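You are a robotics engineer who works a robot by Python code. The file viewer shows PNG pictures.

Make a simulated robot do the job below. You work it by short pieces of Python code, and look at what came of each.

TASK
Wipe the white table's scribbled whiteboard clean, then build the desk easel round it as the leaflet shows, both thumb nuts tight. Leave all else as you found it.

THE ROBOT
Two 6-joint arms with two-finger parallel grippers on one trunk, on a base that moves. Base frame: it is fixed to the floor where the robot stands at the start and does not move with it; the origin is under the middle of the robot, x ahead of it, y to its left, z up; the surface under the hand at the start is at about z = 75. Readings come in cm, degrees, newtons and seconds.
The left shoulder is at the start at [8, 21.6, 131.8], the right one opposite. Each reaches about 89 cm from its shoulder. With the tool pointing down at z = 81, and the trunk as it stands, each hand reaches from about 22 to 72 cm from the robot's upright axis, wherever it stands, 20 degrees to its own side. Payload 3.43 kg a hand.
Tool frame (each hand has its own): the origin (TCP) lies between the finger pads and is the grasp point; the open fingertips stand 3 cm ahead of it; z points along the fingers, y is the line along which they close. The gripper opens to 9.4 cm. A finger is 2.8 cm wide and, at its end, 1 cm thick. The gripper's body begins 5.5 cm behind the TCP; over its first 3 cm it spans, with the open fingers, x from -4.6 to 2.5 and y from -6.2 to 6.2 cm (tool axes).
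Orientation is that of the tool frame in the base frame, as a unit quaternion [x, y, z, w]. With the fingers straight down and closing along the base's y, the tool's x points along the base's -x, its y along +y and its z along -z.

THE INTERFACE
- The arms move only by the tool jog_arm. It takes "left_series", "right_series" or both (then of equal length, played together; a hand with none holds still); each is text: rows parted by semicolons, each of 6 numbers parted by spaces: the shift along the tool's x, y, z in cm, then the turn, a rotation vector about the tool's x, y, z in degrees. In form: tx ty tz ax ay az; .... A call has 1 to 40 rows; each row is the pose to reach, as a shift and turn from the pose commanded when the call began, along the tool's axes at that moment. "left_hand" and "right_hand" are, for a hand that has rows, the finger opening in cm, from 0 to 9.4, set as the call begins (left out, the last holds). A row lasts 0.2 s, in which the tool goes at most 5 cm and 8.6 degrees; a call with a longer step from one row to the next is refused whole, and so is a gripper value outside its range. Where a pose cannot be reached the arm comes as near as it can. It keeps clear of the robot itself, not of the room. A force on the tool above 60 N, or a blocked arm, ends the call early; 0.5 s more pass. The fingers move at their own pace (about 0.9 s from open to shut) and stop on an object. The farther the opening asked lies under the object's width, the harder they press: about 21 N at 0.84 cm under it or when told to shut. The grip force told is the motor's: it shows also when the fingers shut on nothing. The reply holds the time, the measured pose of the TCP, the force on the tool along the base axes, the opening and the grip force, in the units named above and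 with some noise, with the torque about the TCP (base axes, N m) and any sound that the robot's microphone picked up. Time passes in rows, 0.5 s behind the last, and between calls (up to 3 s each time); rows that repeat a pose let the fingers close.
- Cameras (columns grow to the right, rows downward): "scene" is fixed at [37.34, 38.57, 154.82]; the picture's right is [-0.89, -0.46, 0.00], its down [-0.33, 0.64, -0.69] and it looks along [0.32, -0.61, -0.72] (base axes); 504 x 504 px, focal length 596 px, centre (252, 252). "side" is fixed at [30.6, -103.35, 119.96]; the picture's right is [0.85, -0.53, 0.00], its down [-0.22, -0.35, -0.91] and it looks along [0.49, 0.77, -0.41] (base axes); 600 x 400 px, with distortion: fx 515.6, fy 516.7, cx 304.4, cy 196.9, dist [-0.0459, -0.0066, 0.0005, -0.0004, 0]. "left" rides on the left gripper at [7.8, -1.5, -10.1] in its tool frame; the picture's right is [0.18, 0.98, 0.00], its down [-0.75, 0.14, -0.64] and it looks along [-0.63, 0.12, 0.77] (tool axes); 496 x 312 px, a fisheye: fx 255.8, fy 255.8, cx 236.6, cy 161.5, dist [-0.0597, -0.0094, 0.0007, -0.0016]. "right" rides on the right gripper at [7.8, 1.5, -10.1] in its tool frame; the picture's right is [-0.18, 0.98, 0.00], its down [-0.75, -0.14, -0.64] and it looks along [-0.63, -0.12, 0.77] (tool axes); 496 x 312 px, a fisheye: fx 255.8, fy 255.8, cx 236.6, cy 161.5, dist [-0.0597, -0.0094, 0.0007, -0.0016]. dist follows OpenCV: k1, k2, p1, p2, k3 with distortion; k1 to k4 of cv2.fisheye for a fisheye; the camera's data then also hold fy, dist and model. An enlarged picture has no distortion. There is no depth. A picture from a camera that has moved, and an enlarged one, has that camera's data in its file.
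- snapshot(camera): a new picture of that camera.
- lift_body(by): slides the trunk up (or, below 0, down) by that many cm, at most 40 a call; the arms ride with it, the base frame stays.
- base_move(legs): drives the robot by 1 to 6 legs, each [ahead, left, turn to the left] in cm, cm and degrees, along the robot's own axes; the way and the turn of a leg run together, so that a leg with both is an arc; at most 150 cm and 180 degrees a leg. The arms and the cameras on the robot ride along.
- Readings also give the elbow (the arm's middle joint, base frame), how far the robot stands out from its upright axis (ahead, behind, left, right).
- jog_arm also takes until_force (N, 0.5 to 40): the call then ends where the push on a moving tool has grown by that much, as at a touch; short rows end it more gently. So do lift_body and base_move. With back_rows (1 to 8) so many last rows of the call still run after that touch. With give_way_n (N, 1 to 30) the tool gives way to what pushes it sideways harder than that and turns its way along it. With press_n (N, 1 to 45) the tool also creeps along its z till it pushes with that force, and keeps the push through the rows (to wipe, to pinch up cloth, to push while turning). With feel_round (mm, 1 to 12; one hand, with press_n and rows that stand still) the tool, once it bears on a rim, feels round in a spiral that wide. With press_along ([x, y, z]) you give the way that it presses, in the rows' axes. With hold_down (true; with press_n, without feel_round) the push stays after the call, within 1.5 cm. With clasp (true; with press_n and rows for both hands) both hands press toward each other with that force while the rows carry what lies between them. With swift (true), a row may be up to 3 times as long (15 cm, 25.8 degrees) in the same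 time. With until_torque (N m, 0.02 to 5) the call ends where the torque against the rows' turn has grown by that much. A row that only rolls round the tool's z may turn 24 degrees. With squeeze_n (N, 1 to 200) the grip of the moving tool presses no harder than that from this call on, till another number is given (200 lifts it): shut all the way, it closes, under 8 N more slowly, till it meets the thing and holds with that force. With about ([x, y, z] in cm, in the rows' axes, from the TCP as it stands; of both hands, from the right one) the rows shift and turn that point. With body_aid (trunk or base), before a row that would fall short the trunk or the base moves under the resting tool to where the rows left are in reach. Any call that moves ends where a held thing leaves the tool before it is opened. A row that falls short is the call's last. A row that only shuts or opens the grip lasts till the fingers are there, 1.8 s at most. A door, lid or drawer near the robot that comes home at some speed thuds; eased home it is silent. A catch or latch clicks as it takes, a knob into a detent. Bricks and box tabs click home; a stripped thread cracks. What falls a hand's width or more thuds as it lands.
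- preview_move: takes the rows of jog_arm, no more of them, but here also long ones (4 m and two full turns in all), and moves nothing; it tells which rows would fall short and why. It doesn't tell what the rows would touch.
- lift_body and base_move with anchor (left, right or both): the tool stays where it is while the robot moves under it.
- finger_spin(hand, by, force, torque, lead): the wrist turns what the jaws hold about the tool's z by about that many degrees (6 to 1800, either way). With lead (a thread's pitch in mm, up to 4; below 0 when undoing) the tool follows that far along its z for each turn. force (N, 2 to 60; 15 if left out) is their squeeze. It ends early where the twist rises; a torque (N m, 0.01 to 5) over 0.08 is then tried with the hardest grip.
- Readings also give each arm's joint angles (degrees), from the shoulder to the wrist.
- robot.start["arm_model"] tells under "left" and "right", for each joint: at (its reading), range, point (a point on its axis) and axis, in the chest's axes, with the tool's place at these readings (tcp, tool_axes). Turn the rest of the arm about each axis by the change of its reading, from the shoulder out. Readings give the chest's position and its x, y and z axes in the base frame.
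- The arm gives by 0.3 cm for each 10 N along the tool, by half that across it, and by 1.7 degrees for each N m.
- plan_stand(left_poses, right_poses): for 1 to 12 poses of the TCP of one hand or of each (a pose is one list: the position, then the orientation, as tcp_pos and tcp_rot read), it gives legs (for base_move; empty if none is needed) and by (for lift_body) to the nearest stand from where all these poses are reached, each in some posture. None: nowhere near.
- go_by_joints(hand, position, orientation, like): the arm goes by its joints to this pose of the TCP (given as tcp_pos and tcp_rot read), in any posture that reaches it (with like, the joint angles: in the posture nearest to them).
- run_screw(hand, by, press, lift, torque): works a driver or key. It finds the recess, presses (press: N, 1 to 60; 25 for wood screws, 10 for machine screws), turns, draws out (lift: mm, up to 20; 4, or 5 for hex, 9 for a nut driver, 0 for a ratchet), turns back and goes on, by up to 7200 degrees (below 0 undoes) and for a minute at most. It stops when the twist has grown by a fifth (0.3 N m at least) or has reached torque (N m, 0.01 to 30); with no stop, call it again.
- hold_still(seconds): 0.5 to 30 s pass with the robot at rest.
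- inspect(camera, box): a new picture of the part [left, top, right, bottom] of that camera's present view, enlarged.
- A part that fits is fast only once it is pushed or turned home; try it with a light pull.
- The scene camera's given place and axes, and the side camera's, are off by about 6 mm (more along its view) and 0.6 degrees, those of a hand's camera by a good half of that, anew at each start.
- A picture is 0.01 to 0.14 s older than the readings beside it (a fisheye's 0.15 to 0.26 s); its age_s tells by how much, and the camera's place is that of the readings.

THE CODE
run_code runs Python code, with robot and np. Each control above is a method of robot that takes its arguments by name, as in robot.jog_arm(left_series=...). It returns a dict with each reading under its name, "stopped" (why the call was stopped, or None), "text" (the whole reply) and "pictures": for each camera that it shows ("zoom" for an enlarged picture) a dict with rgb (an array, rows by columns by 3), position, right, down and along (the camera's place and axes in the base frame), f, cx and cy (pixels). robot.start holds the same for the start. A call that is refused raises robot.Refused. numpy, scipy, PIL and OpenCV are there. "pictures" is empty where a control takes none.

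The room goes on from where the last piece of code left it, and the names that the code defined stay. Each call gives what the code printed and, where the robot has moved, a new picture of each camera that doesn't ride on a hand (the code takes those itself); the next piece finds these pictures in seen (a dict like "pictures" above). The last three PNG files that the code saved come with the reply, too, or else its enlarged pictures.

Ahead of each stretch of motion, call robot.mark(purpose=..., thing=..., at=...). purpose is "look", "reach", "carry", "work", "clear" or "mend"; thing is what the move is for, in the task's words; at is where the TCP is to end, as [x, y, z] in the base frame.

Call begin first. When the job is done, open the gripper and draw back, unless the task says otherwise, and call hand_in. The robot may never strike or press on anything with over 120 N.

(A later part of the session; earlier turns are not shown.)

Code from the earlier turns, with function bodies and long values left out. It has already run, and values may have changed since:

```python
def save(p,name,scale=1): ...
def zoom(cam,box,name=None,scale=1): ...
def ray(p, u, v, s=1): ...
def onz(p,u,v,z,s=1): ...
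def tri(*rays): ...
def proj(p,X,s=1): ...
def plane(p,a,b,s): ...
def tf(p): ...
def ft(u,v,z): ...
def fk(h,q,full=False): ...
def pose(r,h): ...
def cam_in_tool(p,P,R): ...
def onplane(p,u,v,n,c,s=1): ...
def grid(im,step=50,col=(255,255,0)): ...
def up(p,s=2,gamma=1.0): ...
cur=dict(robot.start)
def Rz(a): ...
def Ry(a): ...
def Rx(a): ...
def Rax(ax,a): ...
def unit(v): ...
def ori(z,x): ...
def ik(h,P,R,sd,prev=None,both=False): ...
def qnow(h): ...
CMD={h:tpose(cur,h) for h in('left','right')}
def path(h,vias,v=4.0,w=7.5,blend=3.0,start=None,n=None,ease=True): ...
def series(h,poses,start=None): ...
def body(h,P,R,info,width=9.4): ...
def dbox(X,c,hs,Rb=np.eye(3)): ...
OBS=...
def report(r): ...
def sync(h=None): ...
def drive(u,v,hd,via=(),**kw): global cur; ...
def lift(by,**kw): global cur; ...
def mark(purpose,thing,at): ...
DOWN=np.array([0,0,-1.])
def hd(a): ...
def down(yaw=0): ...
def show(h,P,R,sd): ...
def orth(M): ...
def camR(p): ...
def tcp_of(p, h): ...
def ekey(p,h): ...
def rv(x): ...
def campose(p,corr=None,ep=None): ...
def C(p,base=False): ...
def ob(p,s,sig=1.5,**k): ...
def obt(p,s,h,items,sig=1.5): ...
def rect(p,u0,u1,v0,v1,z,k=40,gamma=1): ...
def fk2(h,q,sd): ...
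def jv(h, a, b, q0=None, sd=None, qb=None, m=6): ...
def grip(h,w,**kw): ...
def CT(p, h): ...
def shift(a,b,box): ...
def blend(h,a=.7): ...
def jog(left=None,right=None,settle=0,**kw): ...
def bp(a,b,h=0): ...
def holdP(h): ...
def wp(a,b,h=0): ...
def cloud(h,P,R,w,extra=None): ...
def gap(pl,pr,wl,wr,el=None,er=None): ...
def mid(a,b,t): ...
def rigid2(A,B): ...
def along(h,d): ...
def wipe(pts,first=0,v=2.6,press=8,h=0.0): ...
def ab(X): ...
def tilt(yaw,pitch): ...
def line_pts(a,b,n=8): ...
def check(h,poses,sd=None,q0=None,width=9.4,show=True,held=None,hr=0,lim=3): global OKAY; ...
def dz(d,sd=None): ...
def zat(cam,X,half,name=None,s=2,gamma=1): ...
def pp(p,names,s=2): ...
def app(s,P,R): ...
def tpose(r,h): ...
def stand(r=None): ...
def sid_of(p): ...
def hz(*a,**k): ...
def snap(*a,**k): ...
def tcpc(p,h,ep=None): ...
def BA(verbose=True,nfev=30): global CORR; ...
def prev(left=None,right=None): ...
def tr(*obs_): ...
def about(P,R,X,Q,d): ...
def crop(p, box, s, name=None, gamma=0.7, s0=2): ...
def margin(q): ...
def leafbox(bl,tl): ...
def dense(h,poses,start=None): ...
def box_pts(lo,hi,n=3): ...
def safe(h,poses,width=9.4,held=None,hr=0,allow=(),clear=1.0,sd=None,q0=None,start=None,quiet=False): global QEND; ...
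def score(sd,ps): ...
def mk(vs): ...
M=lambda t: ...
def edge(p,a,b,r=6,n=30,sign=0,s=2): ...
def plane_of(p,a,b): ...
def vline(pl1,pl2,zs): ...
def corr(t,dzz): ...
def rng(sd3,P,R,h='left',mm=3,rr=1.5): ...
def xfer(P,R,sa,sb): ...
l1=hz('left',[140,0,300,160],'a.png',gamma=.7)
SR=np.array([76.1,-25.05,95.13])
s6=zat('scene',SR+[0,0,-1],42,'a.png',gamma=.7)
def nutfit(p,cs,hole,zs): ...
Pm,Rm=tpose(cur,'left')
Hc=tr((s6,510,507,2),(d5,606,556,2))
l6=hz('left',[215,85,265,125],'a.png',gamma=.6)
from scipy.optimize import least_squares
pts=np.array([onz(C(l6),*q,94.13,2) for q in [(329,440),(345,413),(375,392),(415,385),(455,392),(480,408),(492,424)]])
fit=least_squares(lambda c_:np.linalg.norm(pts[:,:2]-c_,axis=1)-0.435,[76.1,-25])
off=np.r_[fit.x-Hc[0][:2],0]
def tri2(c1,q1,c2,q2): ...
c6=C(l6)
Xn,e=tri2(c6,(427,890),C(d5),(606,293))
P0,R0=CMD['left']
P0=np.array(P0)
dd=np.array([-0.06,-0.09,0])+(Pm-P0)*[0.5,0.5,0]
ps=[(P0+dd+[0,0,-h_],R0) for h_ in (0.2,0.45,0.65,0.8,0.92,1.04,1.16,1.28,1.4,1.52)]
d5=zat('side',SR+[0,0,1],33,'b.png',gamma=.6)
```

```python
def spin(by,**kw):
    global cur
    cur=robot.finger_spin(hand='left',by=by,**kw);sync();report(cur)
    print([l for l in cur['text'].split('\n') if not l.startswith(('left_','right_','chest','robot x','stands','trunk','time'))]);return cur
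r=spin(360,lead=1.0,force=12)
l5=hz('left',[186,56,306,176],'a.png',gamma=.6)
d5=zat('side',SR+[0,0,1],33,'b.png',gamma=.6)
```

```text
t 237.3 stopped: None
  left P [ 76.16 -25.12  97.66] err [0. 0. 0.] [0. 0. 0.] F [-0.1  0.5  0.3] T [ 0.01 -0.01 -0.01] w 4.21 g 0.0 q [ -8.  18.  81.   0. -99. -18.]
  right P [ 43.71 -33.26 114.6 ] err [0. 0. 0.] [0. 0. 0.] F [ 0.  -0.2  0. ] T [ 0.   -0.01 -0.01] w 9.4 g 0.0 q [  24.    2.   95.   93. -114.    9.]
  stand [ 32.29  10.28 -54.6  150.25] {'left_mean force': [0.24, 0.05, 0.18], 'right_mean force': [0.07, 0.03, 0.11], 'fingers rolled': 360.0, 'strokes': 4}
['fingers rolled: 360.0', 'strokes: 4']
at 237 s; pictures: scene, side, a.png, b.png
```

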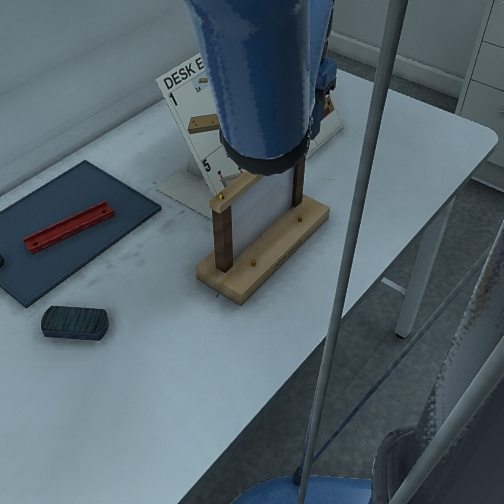

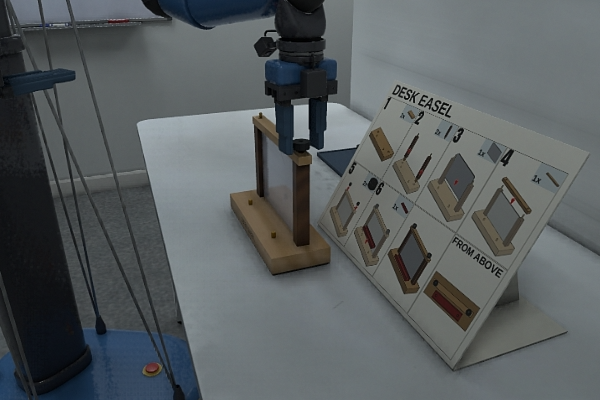

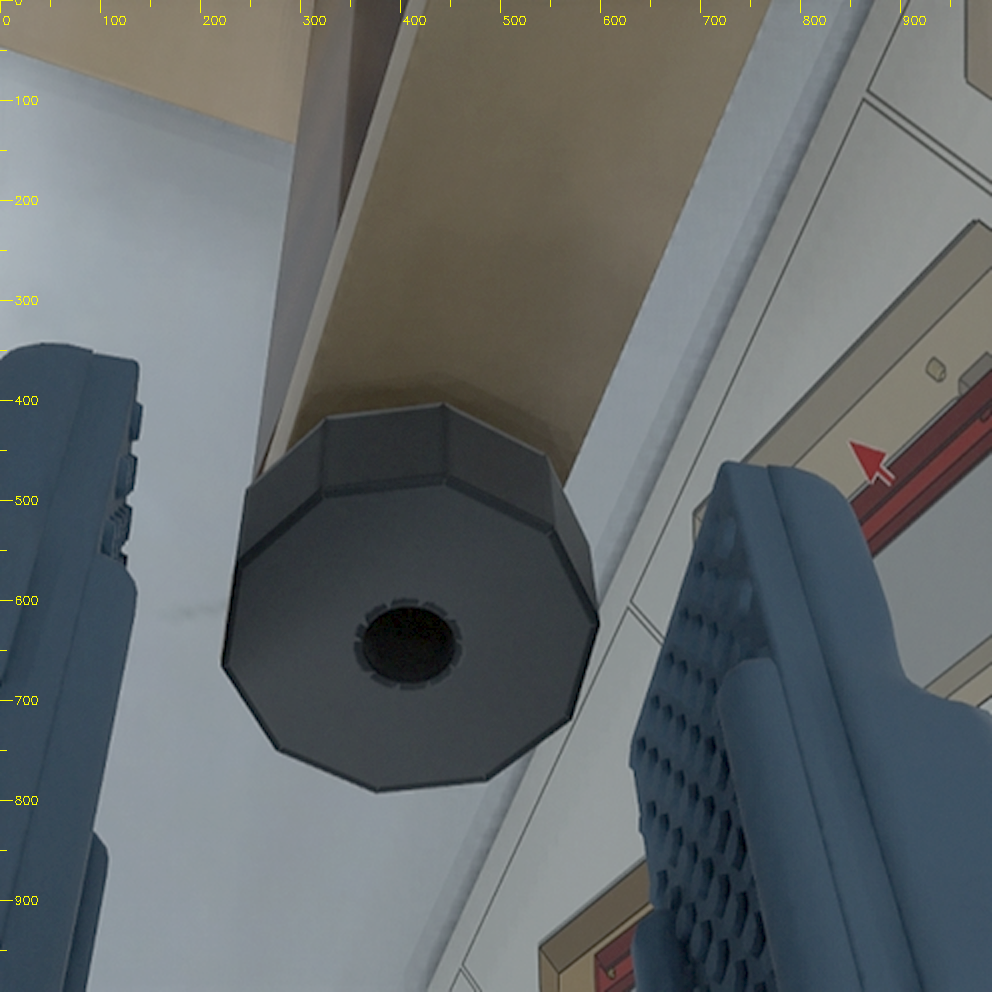

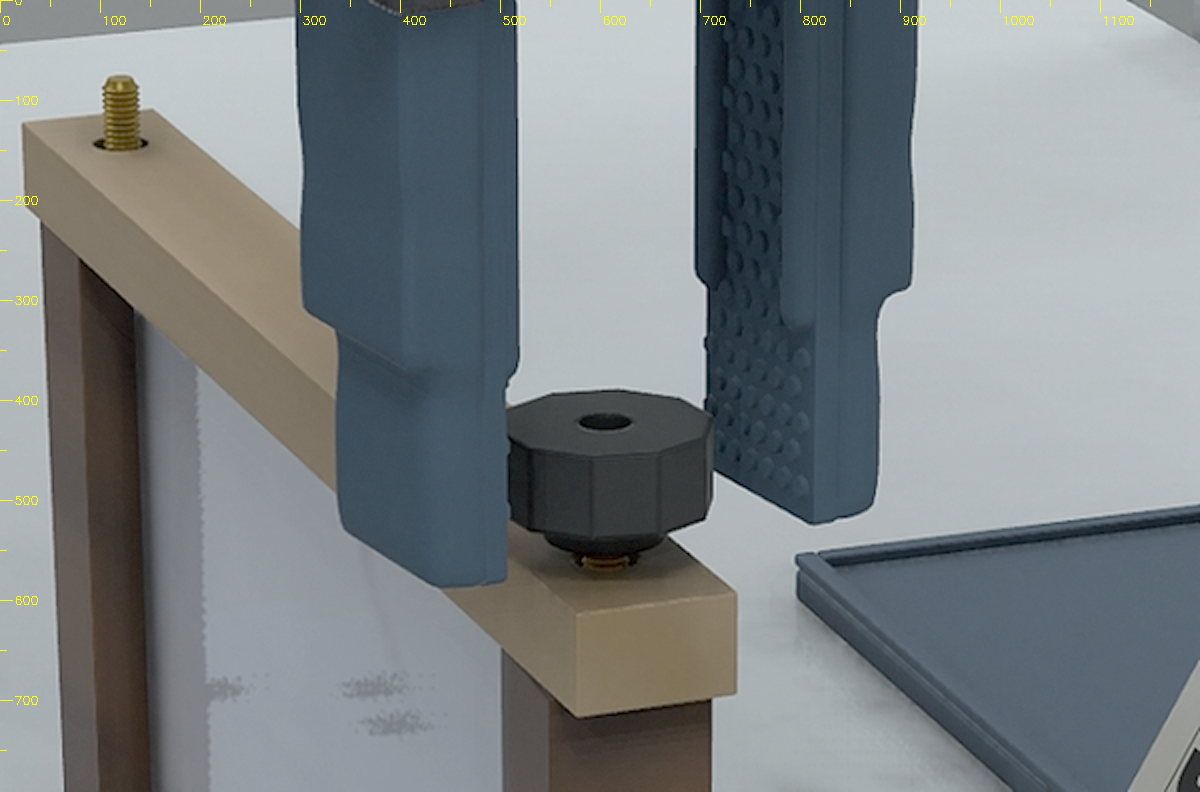

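```python
ct=CT(l5,'left');print('nut in tool',onplane(ct,408,645,[0,0,1],1.63,2).round(2))
o=onplane(ct,408,645,[0,0,1],1.63,2)
P0,R0=CMD['left'];P0=np.array(P0)
r=jog(left=[(P0+R0@np.array([o[0],o[1],-0.12]),R0)])
b0=zat('side',[75,-15,80],50,None)
r=spin(1800,lead=1.0,force=12,torque=0.35)
l5=hz('left',[186,56,306,176],'a.png',gamma=.6)
d5=zat('side',SR+[0,0,1],33,'b.png',gamma=.6)
b1=zat('side',[75,-15,80],50,'c.png')
```

```text
nut in tool [0.2  0.01 1.63]
t 238.0 stopped: None
  left P [ 76.13 -24.95  97.59] err [-0.01 -0.03 -0.19] [0. 0. 0.] F [ 0.2 -1.6 -0.3] T [-0.01 -0.01 -0.01] w 4.21 g 0.1 q [ -8.  18.  82.   0. -99. -18.]
  right P [ 43.7  -33.24 114.61] err [-0.    0.02  0.01] [0. 0. 0.] F [ 0.  -0.2  0.5] T [-0.01 -0.02 -0.01] w 9.4 g 0.2 q [  24.    2.   95.   93. -114.    9.]
  stand [ 32.29  10.3  -54.6  150.25] {"left joints allow a turn about the tool's z of": [150.0, -190.0]}
t 298.3 stopped: None
  left P [ 76.16 -25.1   97.48] err [0. 0. 0.] [0. 0. 0.] F [-0.1 -0.   0.2] T [-0.01 -0.02  0.02] w 4.21 g 0.1 q [  -8.   18.   81.   -1.  -99. -149.]
  right P [ 43.71 -33.25 114.6 ] err [0. 0. 0.] [0. 0. 0.] F [ 0.1  0.2 -0.7] T [ 0.03 -0.03 -0.03] w 9.4 g 0.0 q [  24.    2.   95.   93. -114.    9.]
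  stand [ 32.29  10.29 -54.6  150.25] {'left_mean force': [0.25, 0.04, 0.14], 'right_mean force': [0.05, -0.09, -0.06], 'fingers rolled': 1030.0, 'strokes': 7}
['fingers rolled: 1030.0', 'strokes: 7']
at 298 s; pictures: scene, side, a.png, b.png, c.png
```

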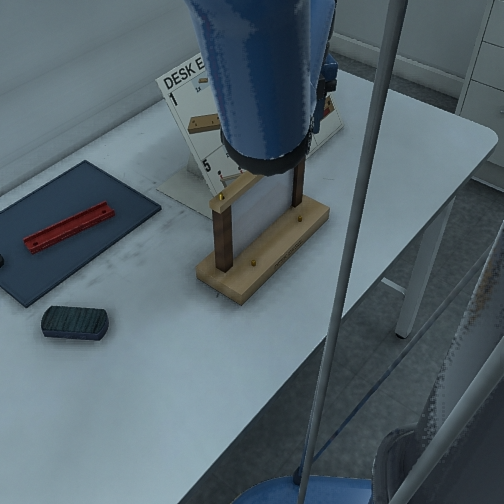

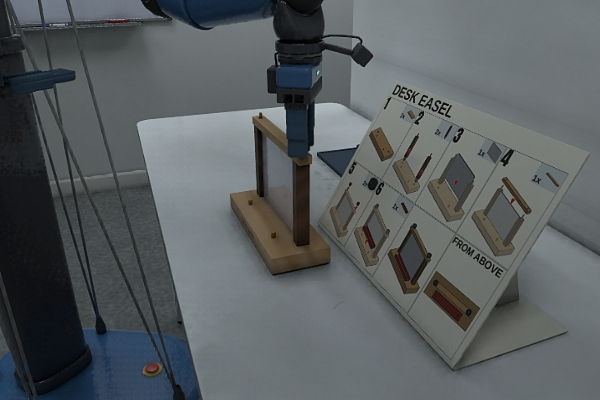

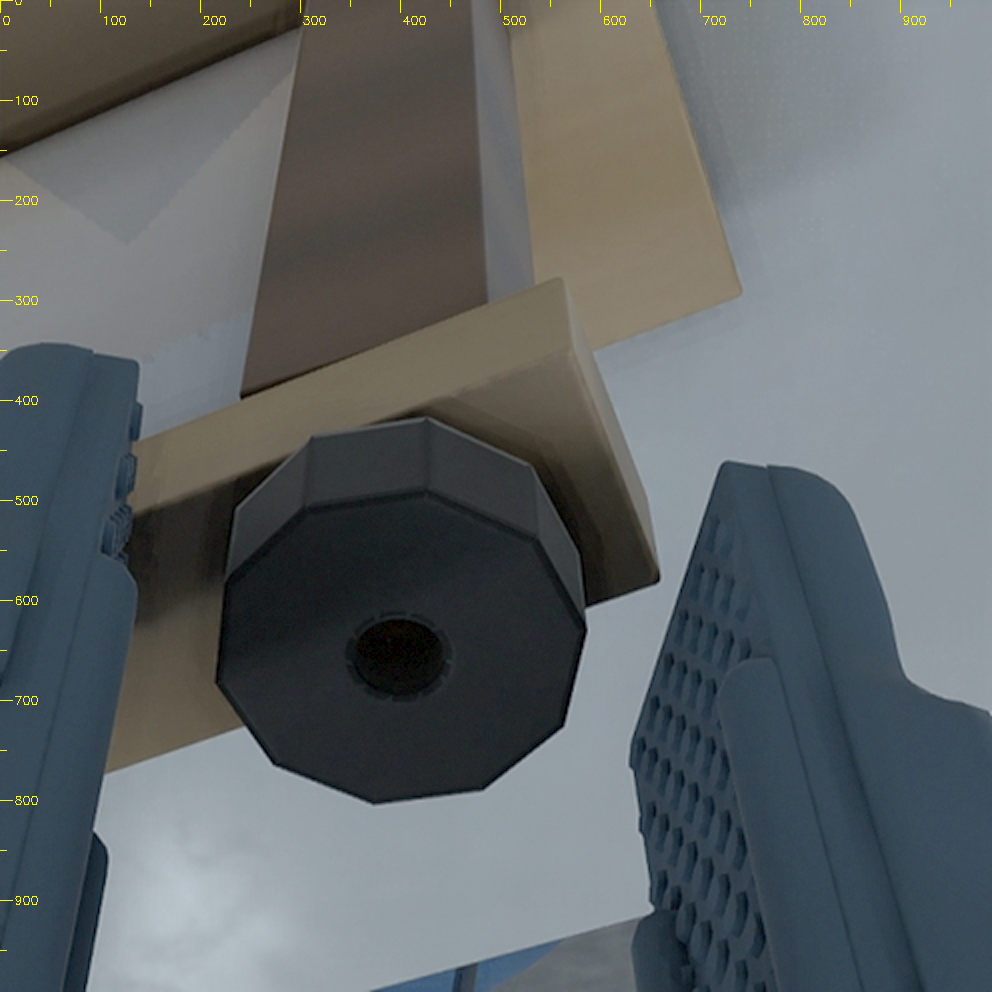

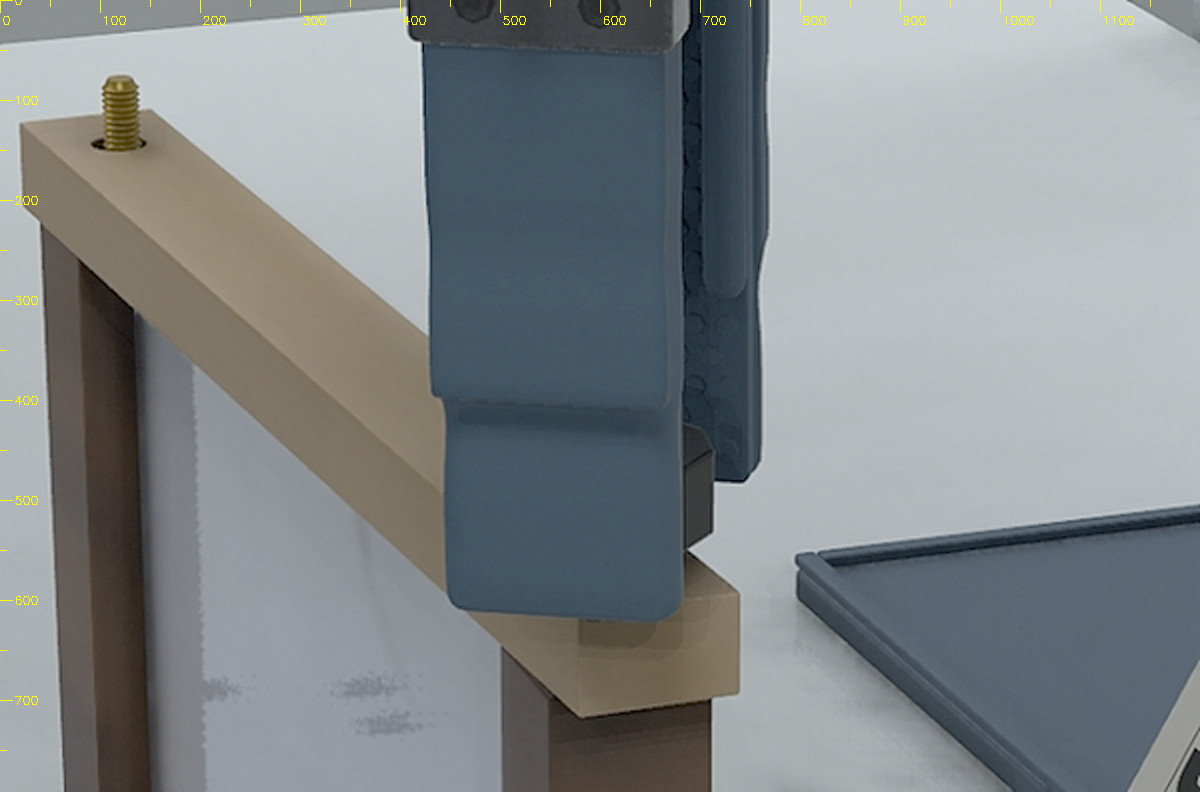

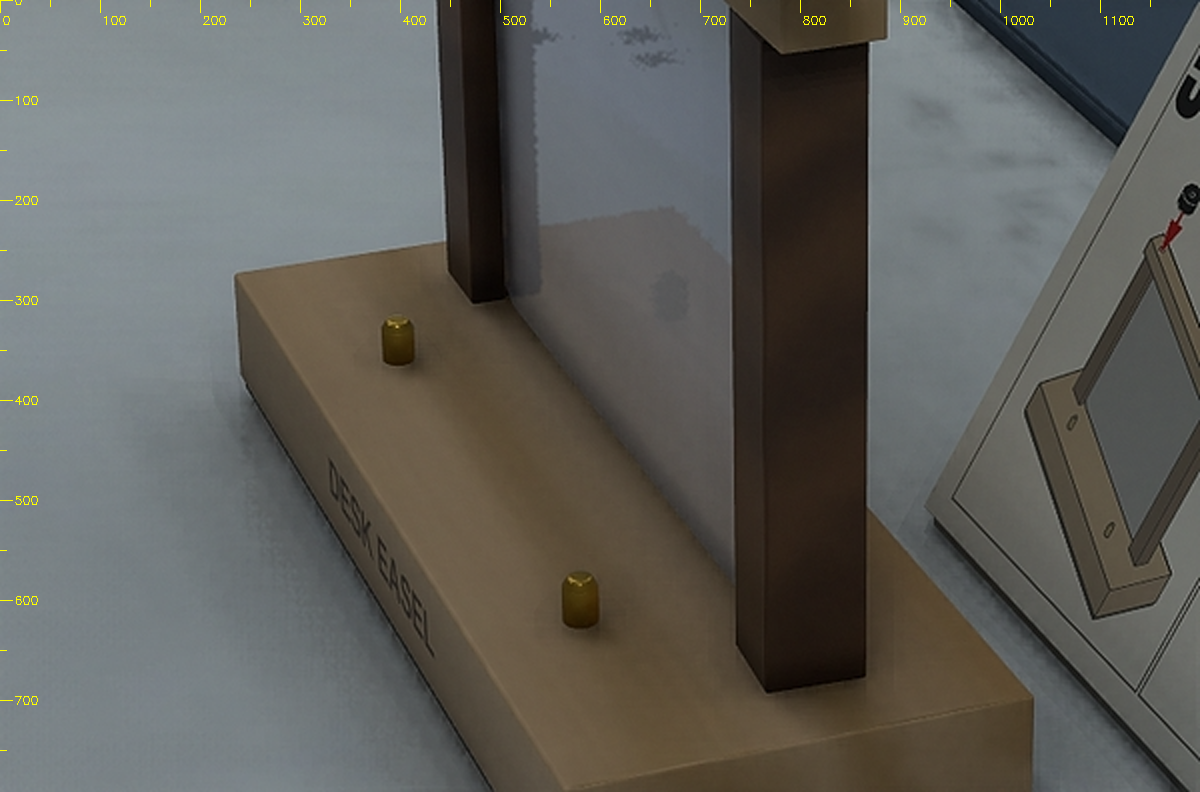

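```python
r=spin(900,lead=1.0,force=12,torque=0.35)
l5=hz('left',[186,56,306,176],'a.png',gamma=.6)
d5=zat('side',SR+[0,0,1],33,'b.png',gamma=.6)
b1=zat('side',[75,-15,80],50,'c.png')
```

```text
t 333.2 stopped: the twist at the wrist rose to the torque asked for
  left P [ 76.12 -25.31  97.32] err [0. 0. 0.] [0. 0. 0.] F [-0.2  0.6  0.4] T [ 0.01 -0.02 -0.02] w 4.29 g 0.0 q [ -8.  18.  81.  -0. -98. -33.]
  right P [ 43.71 -33.26 114.6 ] err [0. 0. 0.] [0. 0. 0.] F [-0.1 -0.4 -0.4] T [-0.03 -0.02 -0.02] w 9.4 g 0.0 q [  24.    2.   95.   93. -114.    9.]
  stand [ 32.29  10.28 -54.6  150.25] {'left_mean force': [0.05, 0.35, 0.24], 'right_mean force': [0.08, -0.23, -0.05], 'fingers rolled': 235.0, 'strokes': 4}
['fingers rolled: 235.0', 'strokes: 4', 'stopped: the twist at the wrist rose to the torque asked for']
at 333 s; pictures: scene, side, a.png, b.png, c.png
```

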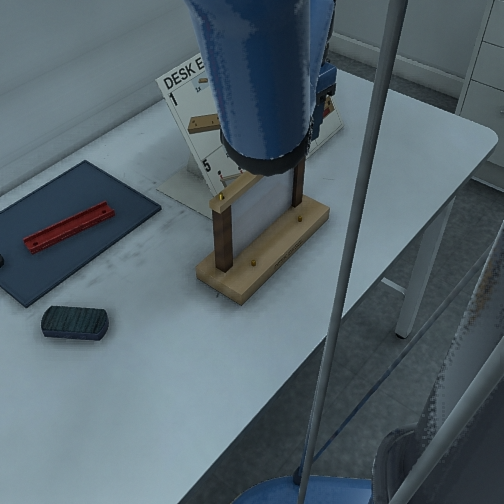

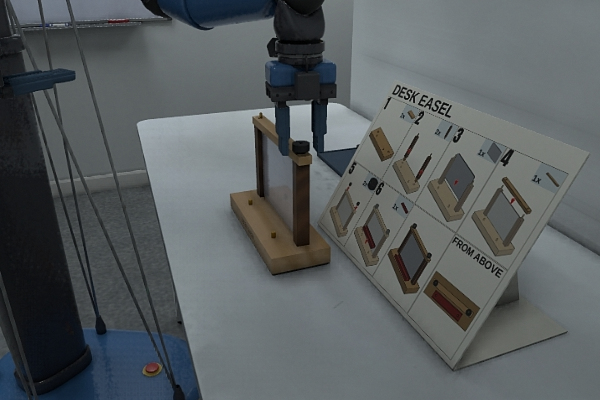

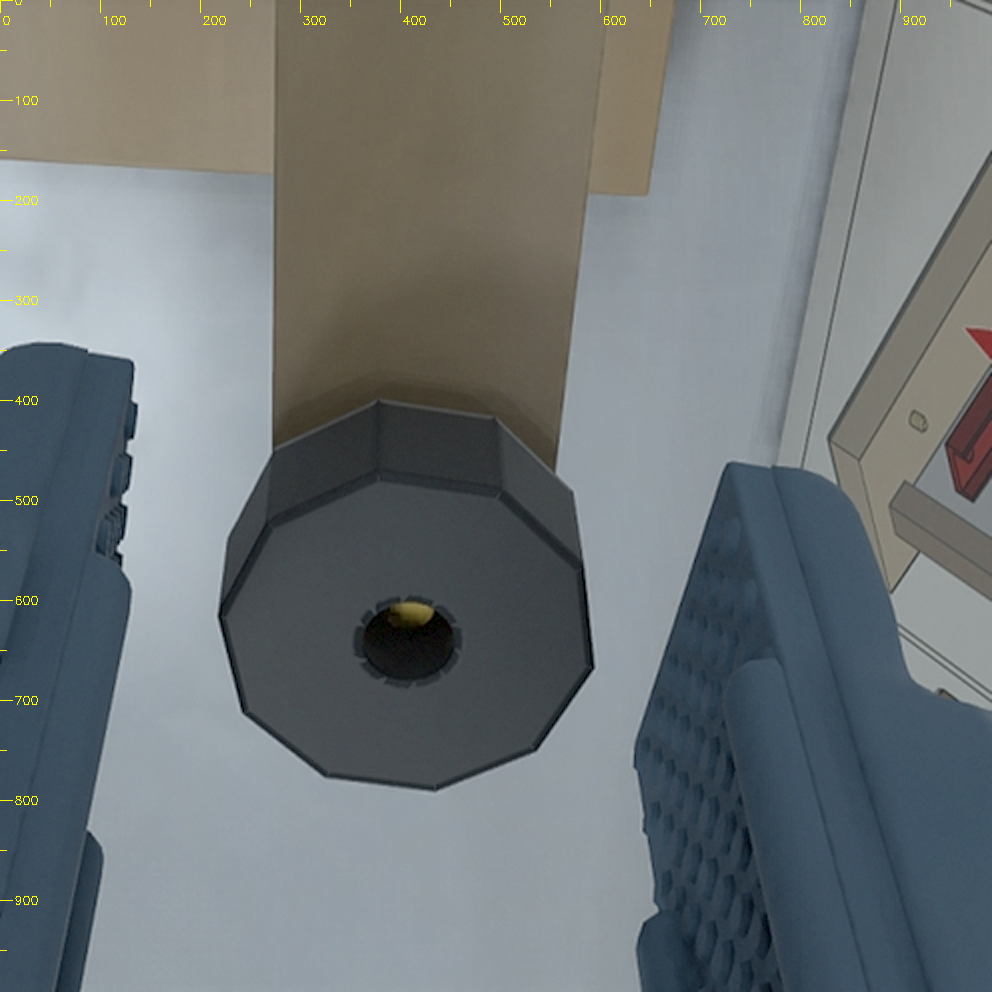

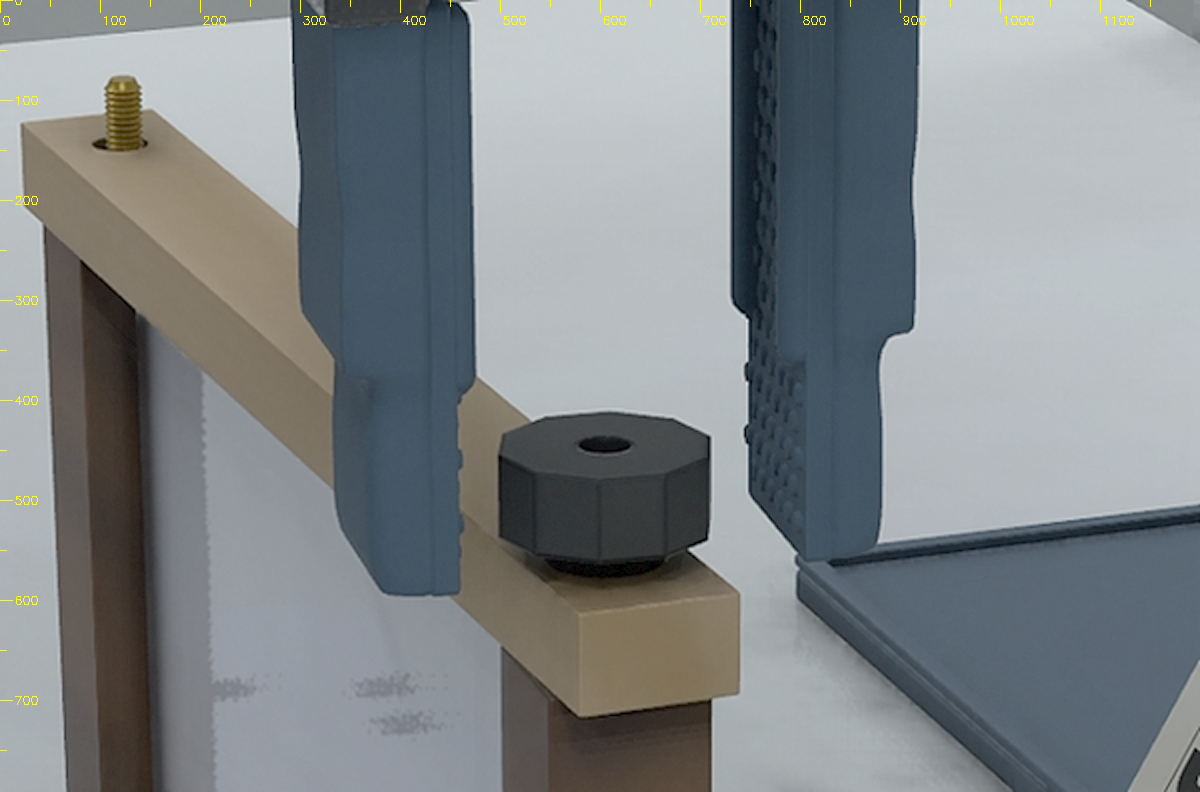

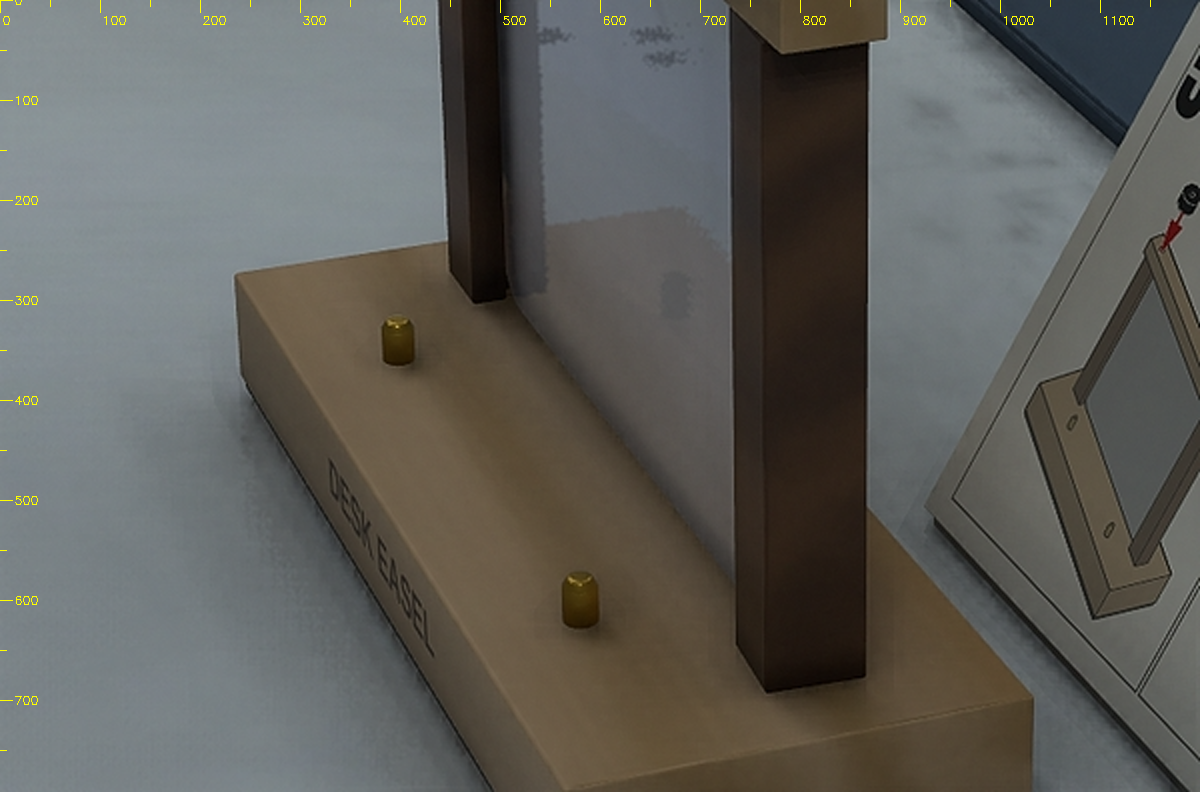

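```python
r=spin(45,lead=1.0,force=21,torque=0.5)
l5=hz('left',[186,56,306,176],'a.png',gamma=.6)
d5=zat('side',SR+[0,0,1],33,'b.png',gamma=.6)
b1=zat('side',[75,-15,80],50,'c.png')
```

```text
t 339.1 stopped: None
  left P [ 76.08 -25.32  97.29] err [0. 0. 0.] [0. 0. 0.] F [1.2 0.3 0.1] T [-0.    0.05  0.  ] w 4.14 g 0.2 q [ -8.  18.  80.  -0. -98. -78.]
  right P [ 43.71 -33.26 114.6 ] err [0. 0. 0.] [0. 0. 0.] F [-0.8 -0.2  1.1] T [ 0.01 -0.01 -0.02] w 9.4 g 0.0 q [  24.    2.   95.   93. -114.    9.]
  stand [ 32.29  10.28 -54.6  150.25] {'left_mean force': [-0.34, 0.0, -0.05], 'right_mean force': [0.18, 0.01, 0.05], 'fingers rolled': 45.0, 'strokes': 1}
['fingers rolled: 45.0', 'strokes: 1']
at 339 s; pictures: scene, side, a.png, b.png, c.png
```

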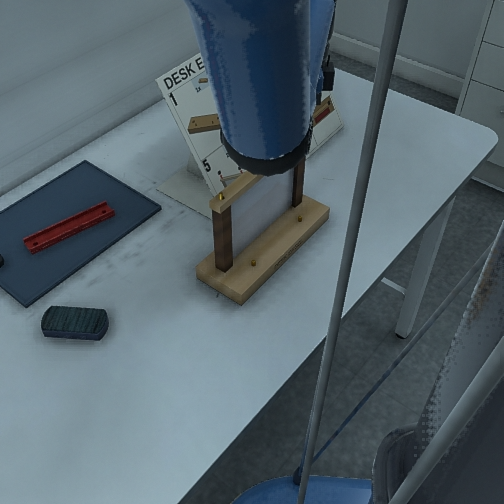

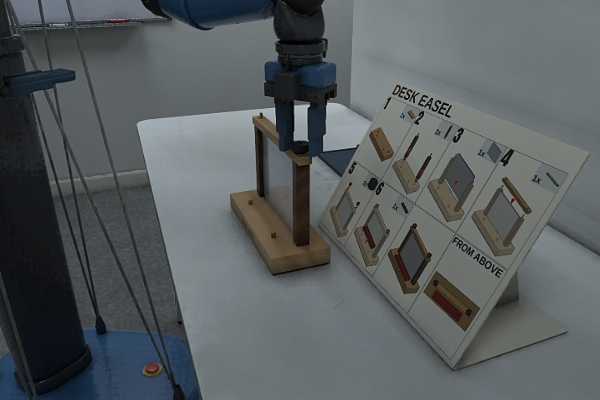

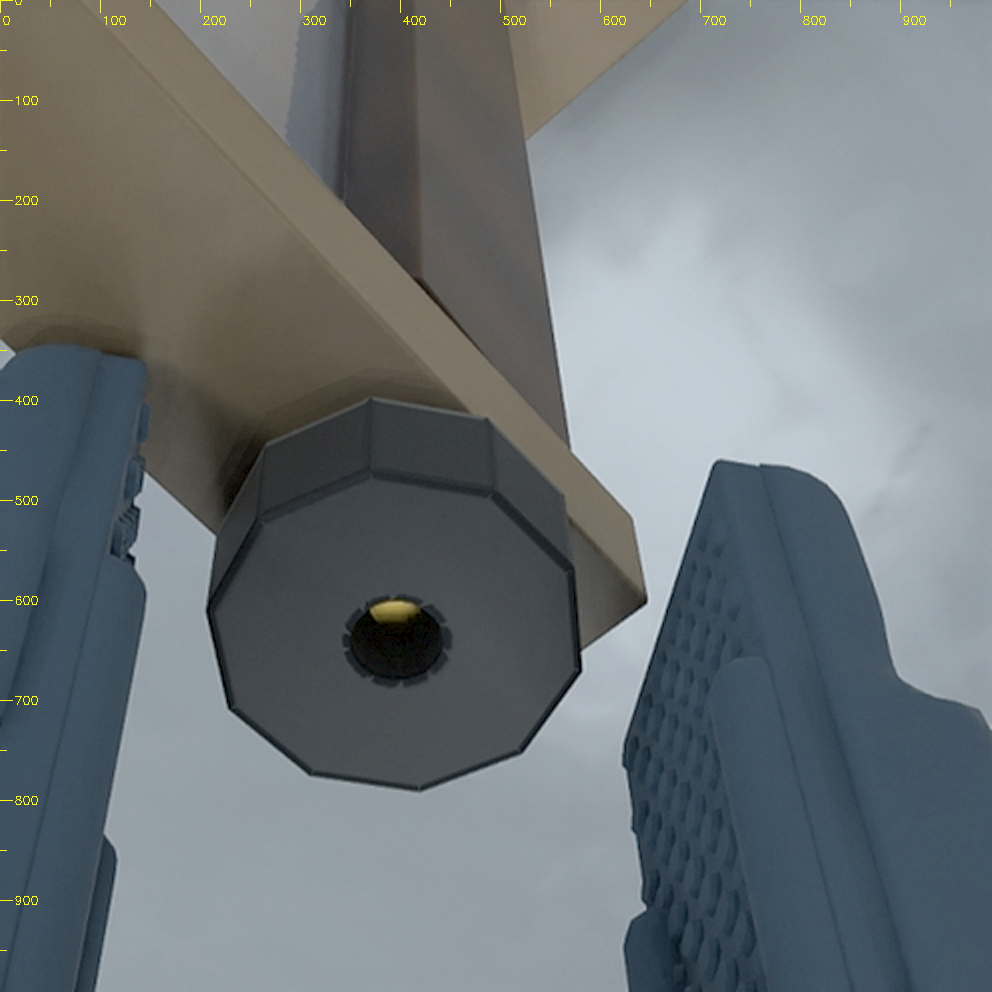

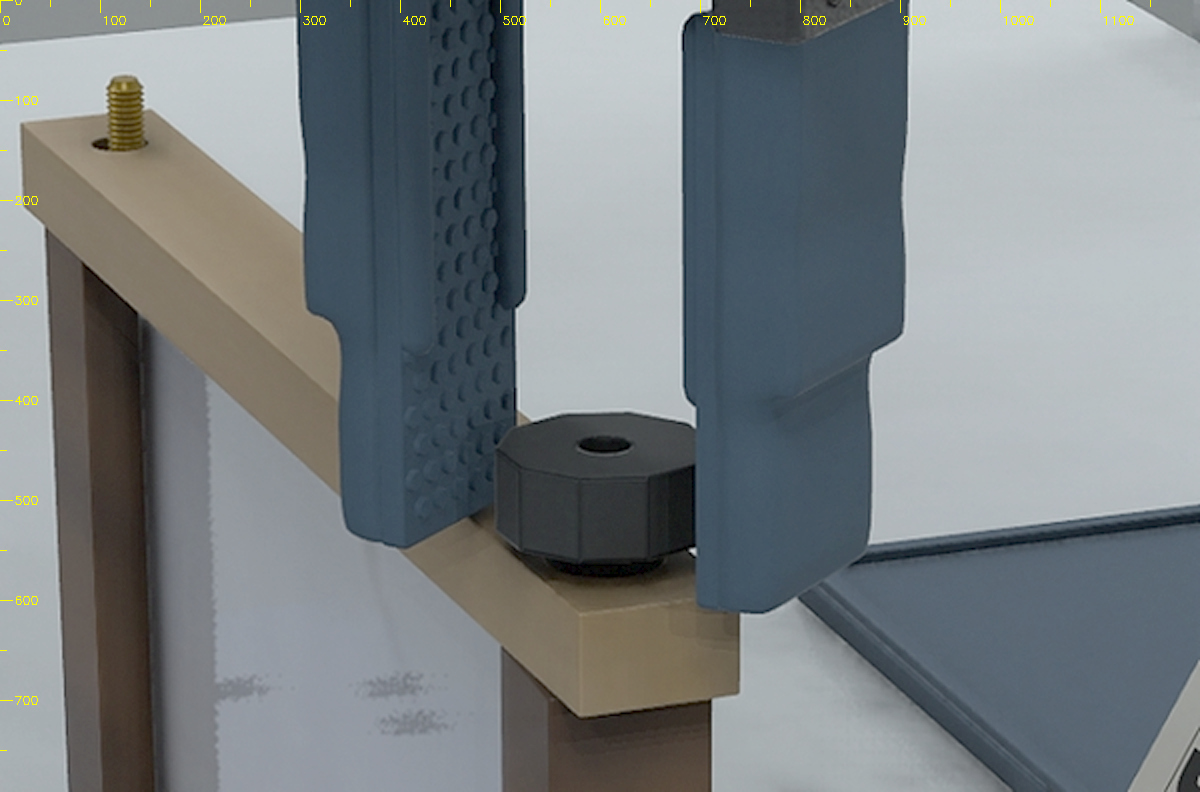

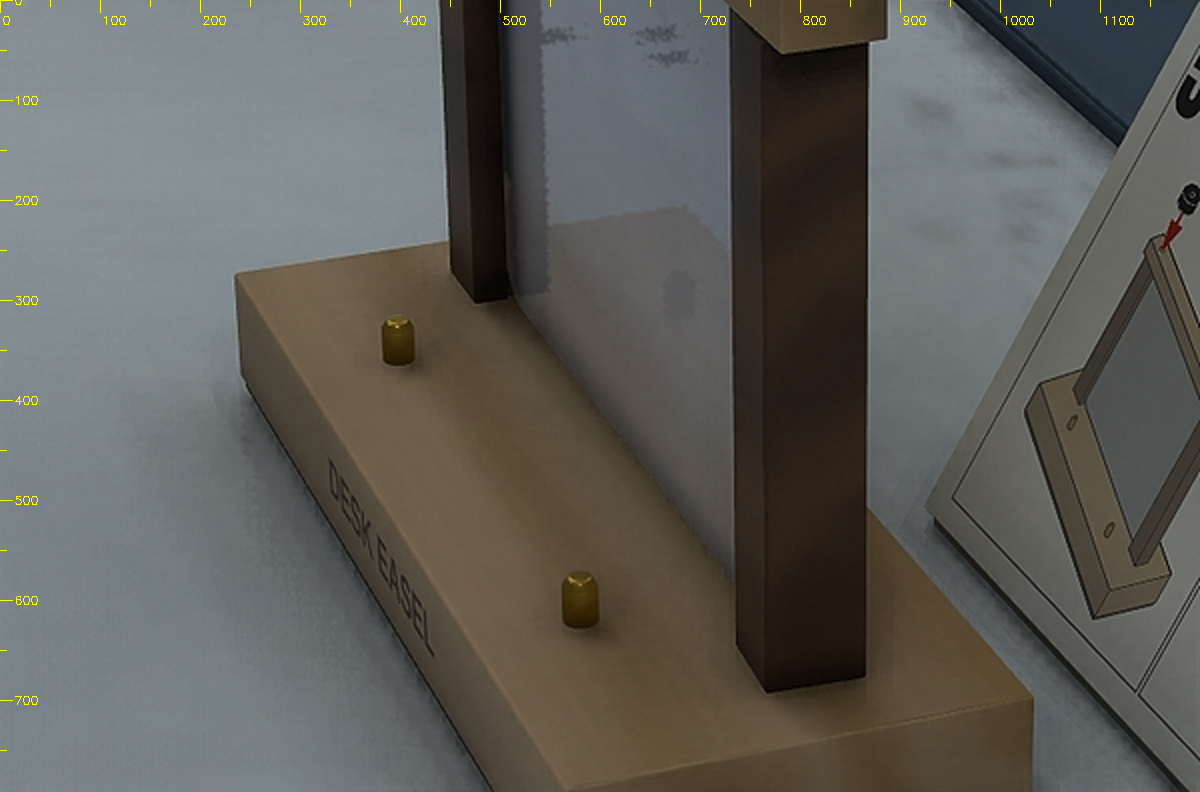

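```python
X=np.array([onz(C(l1),*q,77.3,2) for q in [(262,26),(305,43),(345,22)]]);print(X.round(2))
fit=least_squares(lambda c_:np.linalg.norm(X[:,:2]-c_,axis=1)-1.39,[108.7,19.3]);print(fit.x,fit.fun.round(2),(np.degrees(np.arctan2(*(X[:,:2]-fit.x)[:,::-1].T))%36).round(1))
s7=hz('scene',[0,230,60,290],'a.png',gamma=.6)
print(tpose(cur,'left'))
```

```text
[[107.86  18.34  77.3 ]
 [108.76  18.23  77.3 ]
 [109.57  18.74  77.3 ]]
[108.46  19.59] [-0.  0. -0.] [28.2 30.1 34.6]
(array([ 76.08, -25.32,  97.29]), array([[ 0.77,  0.64,  0.01],
       [ 0.64, -0.77,  0.  ],
       [ 0.01,  0.  , -1.  ]]))
at 339 s; pictures: a.png
```

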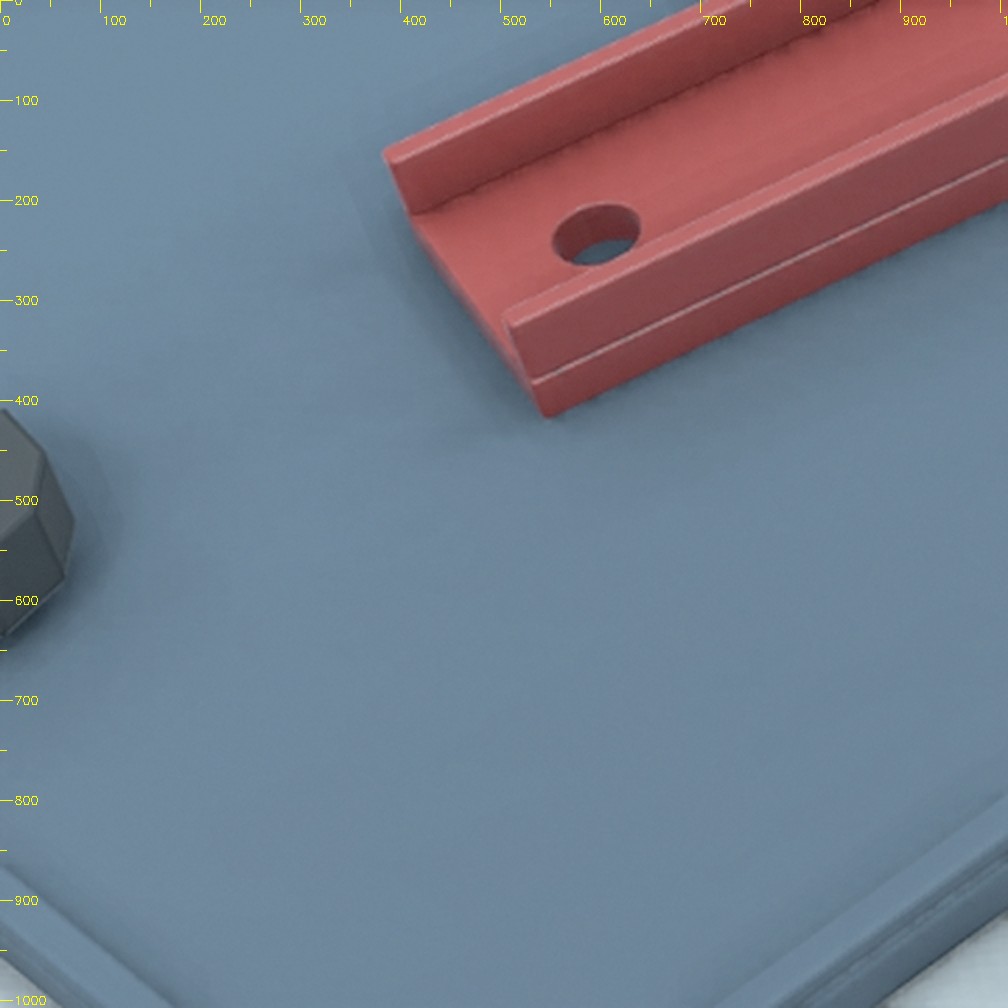

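```python
OBS['nutR']=(np.array([76.1,-25.05,94.9]),np.array([1.3,1.3,0.8]),np.eye(3))
OBS['rimleft']=(np.array([108.3,21.3,75.6]),np.array([11.5,0.25,0.6]),np.eye(3))
Rn2=ori(DOWN,hd(102));Pn2=np.array([108.5,19.5,79.6])
P0,R0=CMD['left'];P0=np.array(P0)
Pp=Pn2+[0,0,18.5];M=lambda t:mid((P0,R0),(P0,Rn2),t)[1]
ps=path('left',[(P0+[0,0,3.2],R0),((79,-18,101),M(.2)),((84,-7,100.5),M(.5)),((96,8,99),M(.85)),(Pp,Rn2)],blend=1.0)
ok=safe('left',ps,width=4.14,clear=0.25) and prev(left=ps)
sd=dz(-16);ok=ok and safe('left',[(Pn2+[0,0,2.5],Rn2),(Pn2,Rn2)],width=4.2,sd=sd,start=(Pn2+[0,0,2.5],Rn2),q0=QEND,clear=0.3)
print(ok)
```

```text
left NOT OK rows 17 margin 6.6 reach 5.7 qmin [  -8.    4.   60.   -0. -108.  -81.] qmax [ 58.  32. 104.   0. -92. -71.] qend [ 58.  32.  60.   0. -92. -81.] 
   near {('fing', 'postR'): (2.0, 0), ('fing', 'studR'): (1.5, 0), ('fing', 'board'): (2.0, 0), ('fing', 'bar'): (0.5, 0), ('fing', 'nutR'): (0.0, 0)} BAD {('fing', 'nutR'): (0.0, 0)}
False
at 339 s; pictures: none, as the robot has not moved
```

```python
OBS['nutR']=(np.array([76.1,-25.05,94.9]),np.array([1.42,1.42,0.8]),Rz(40))
ok=safe('left',ps,width=4.14,clear=0.25) and prev(left=ps)
ok=ok and safe('left',[(Pn2+[0,0,2.5],Rn2),(Pn2,Rn2)],width=4.2,sd=sd,start=(Pn2+[0,0,2.5],Rn2),q0=QEND,clear=0.3)
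if ok:
    mark('reach','thumb nut',Pn2)
    r=jog(left=ps,settle=1)
    e2=zat('side',[75.8,-14,94],33,'b.png',gamma=.7)
    n0=zat('left',[108.5,19.5,77],40,None)
    r=lift(-16)
    r=robot.hold_still(seconds=0.5) if False else r
    n1=hz('left',[176,46,296,166],'a.png',gamma=.5)
```

```text
left OK rows 17 margin 6.6 reach 5.7 qmin [  -8.    4.   60.   -0. -108.  -81.] qmax [ 58.  32. 104.   0. -92. -71.] qend [ 58.  32.  60.   0. -92. -81.] 
   near {('fing', 'postR'): (2.0, 0), ('fing', 'studR'): (1.5, 0), ('fing', 'board'): (2.0, 0), ('fing', 'bar'): (0.5, 0), ('fing', 'nutR'): (0.4, 0)}  
preview: every row is in reach
left OK rows 2 margin 23.4 reach 4.4 qmin [ 58.  32.  54.   0. -92. -81.] qmax [ 58.  33.  60.   0. -87. -81.] qend [ 58.  33.  54.   0. -87. -81.] 
   near {('fing', 'rimleft'): (0.4, 1), ('fing', 'trayfloor'): (0.9, 1), ('fing', 'table'): (1.6, 1)}  
t 343.1 stopped: None
  left P [108.62  19.54  98.14] err [0.12 0.04 0.04] [-0.1  0.2 -0.2] F [ 1.2  0.7 -0.4] T [ 0.   -0.02 -0.03] w 4.14 g 0.0 q [ 58.  32.  60.   0. -92. -82.]
  right P [ 43.7  -33.26 114.6 ] err [-0.01 -0.    0.  ] [0. 0. 0.] F [ 0.1  0.5 -0.3] T [-0.04  0.02  0.  ] w 9.4 g 0.1 q [  24.    2.   95.   93. -114.    9.]
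  stand [ 32.28  10.28 -54.6  150.25] {"left joints allow a turn about the tool's z of": [90.0, -250.0]}
t 345.5 stopped: None
  left P [108.58  19.61  82.04] err [0. 0. 0.] [0. 0. 0.] F [-0.1  0.3  0.1] T [-0.03 -0.03 -0.01] w 4.14 g 0.1 q [ 58.  32.  59.   0. -91. -82.]
  right P [ 43.49 -33.27  98.67] err [0. 0. 0.] [0. 0. 0.] F [0.5 0.  0.7] T [-0.   -0.03 -0.01] w 9.4 g 0.1 q [  24.    2.   95.   93. -114.    8.]
  stand [ 32.3   10.27 -54.6  134.43] {}
at 346 s; pictures: scene, side, b.png, a.png
```

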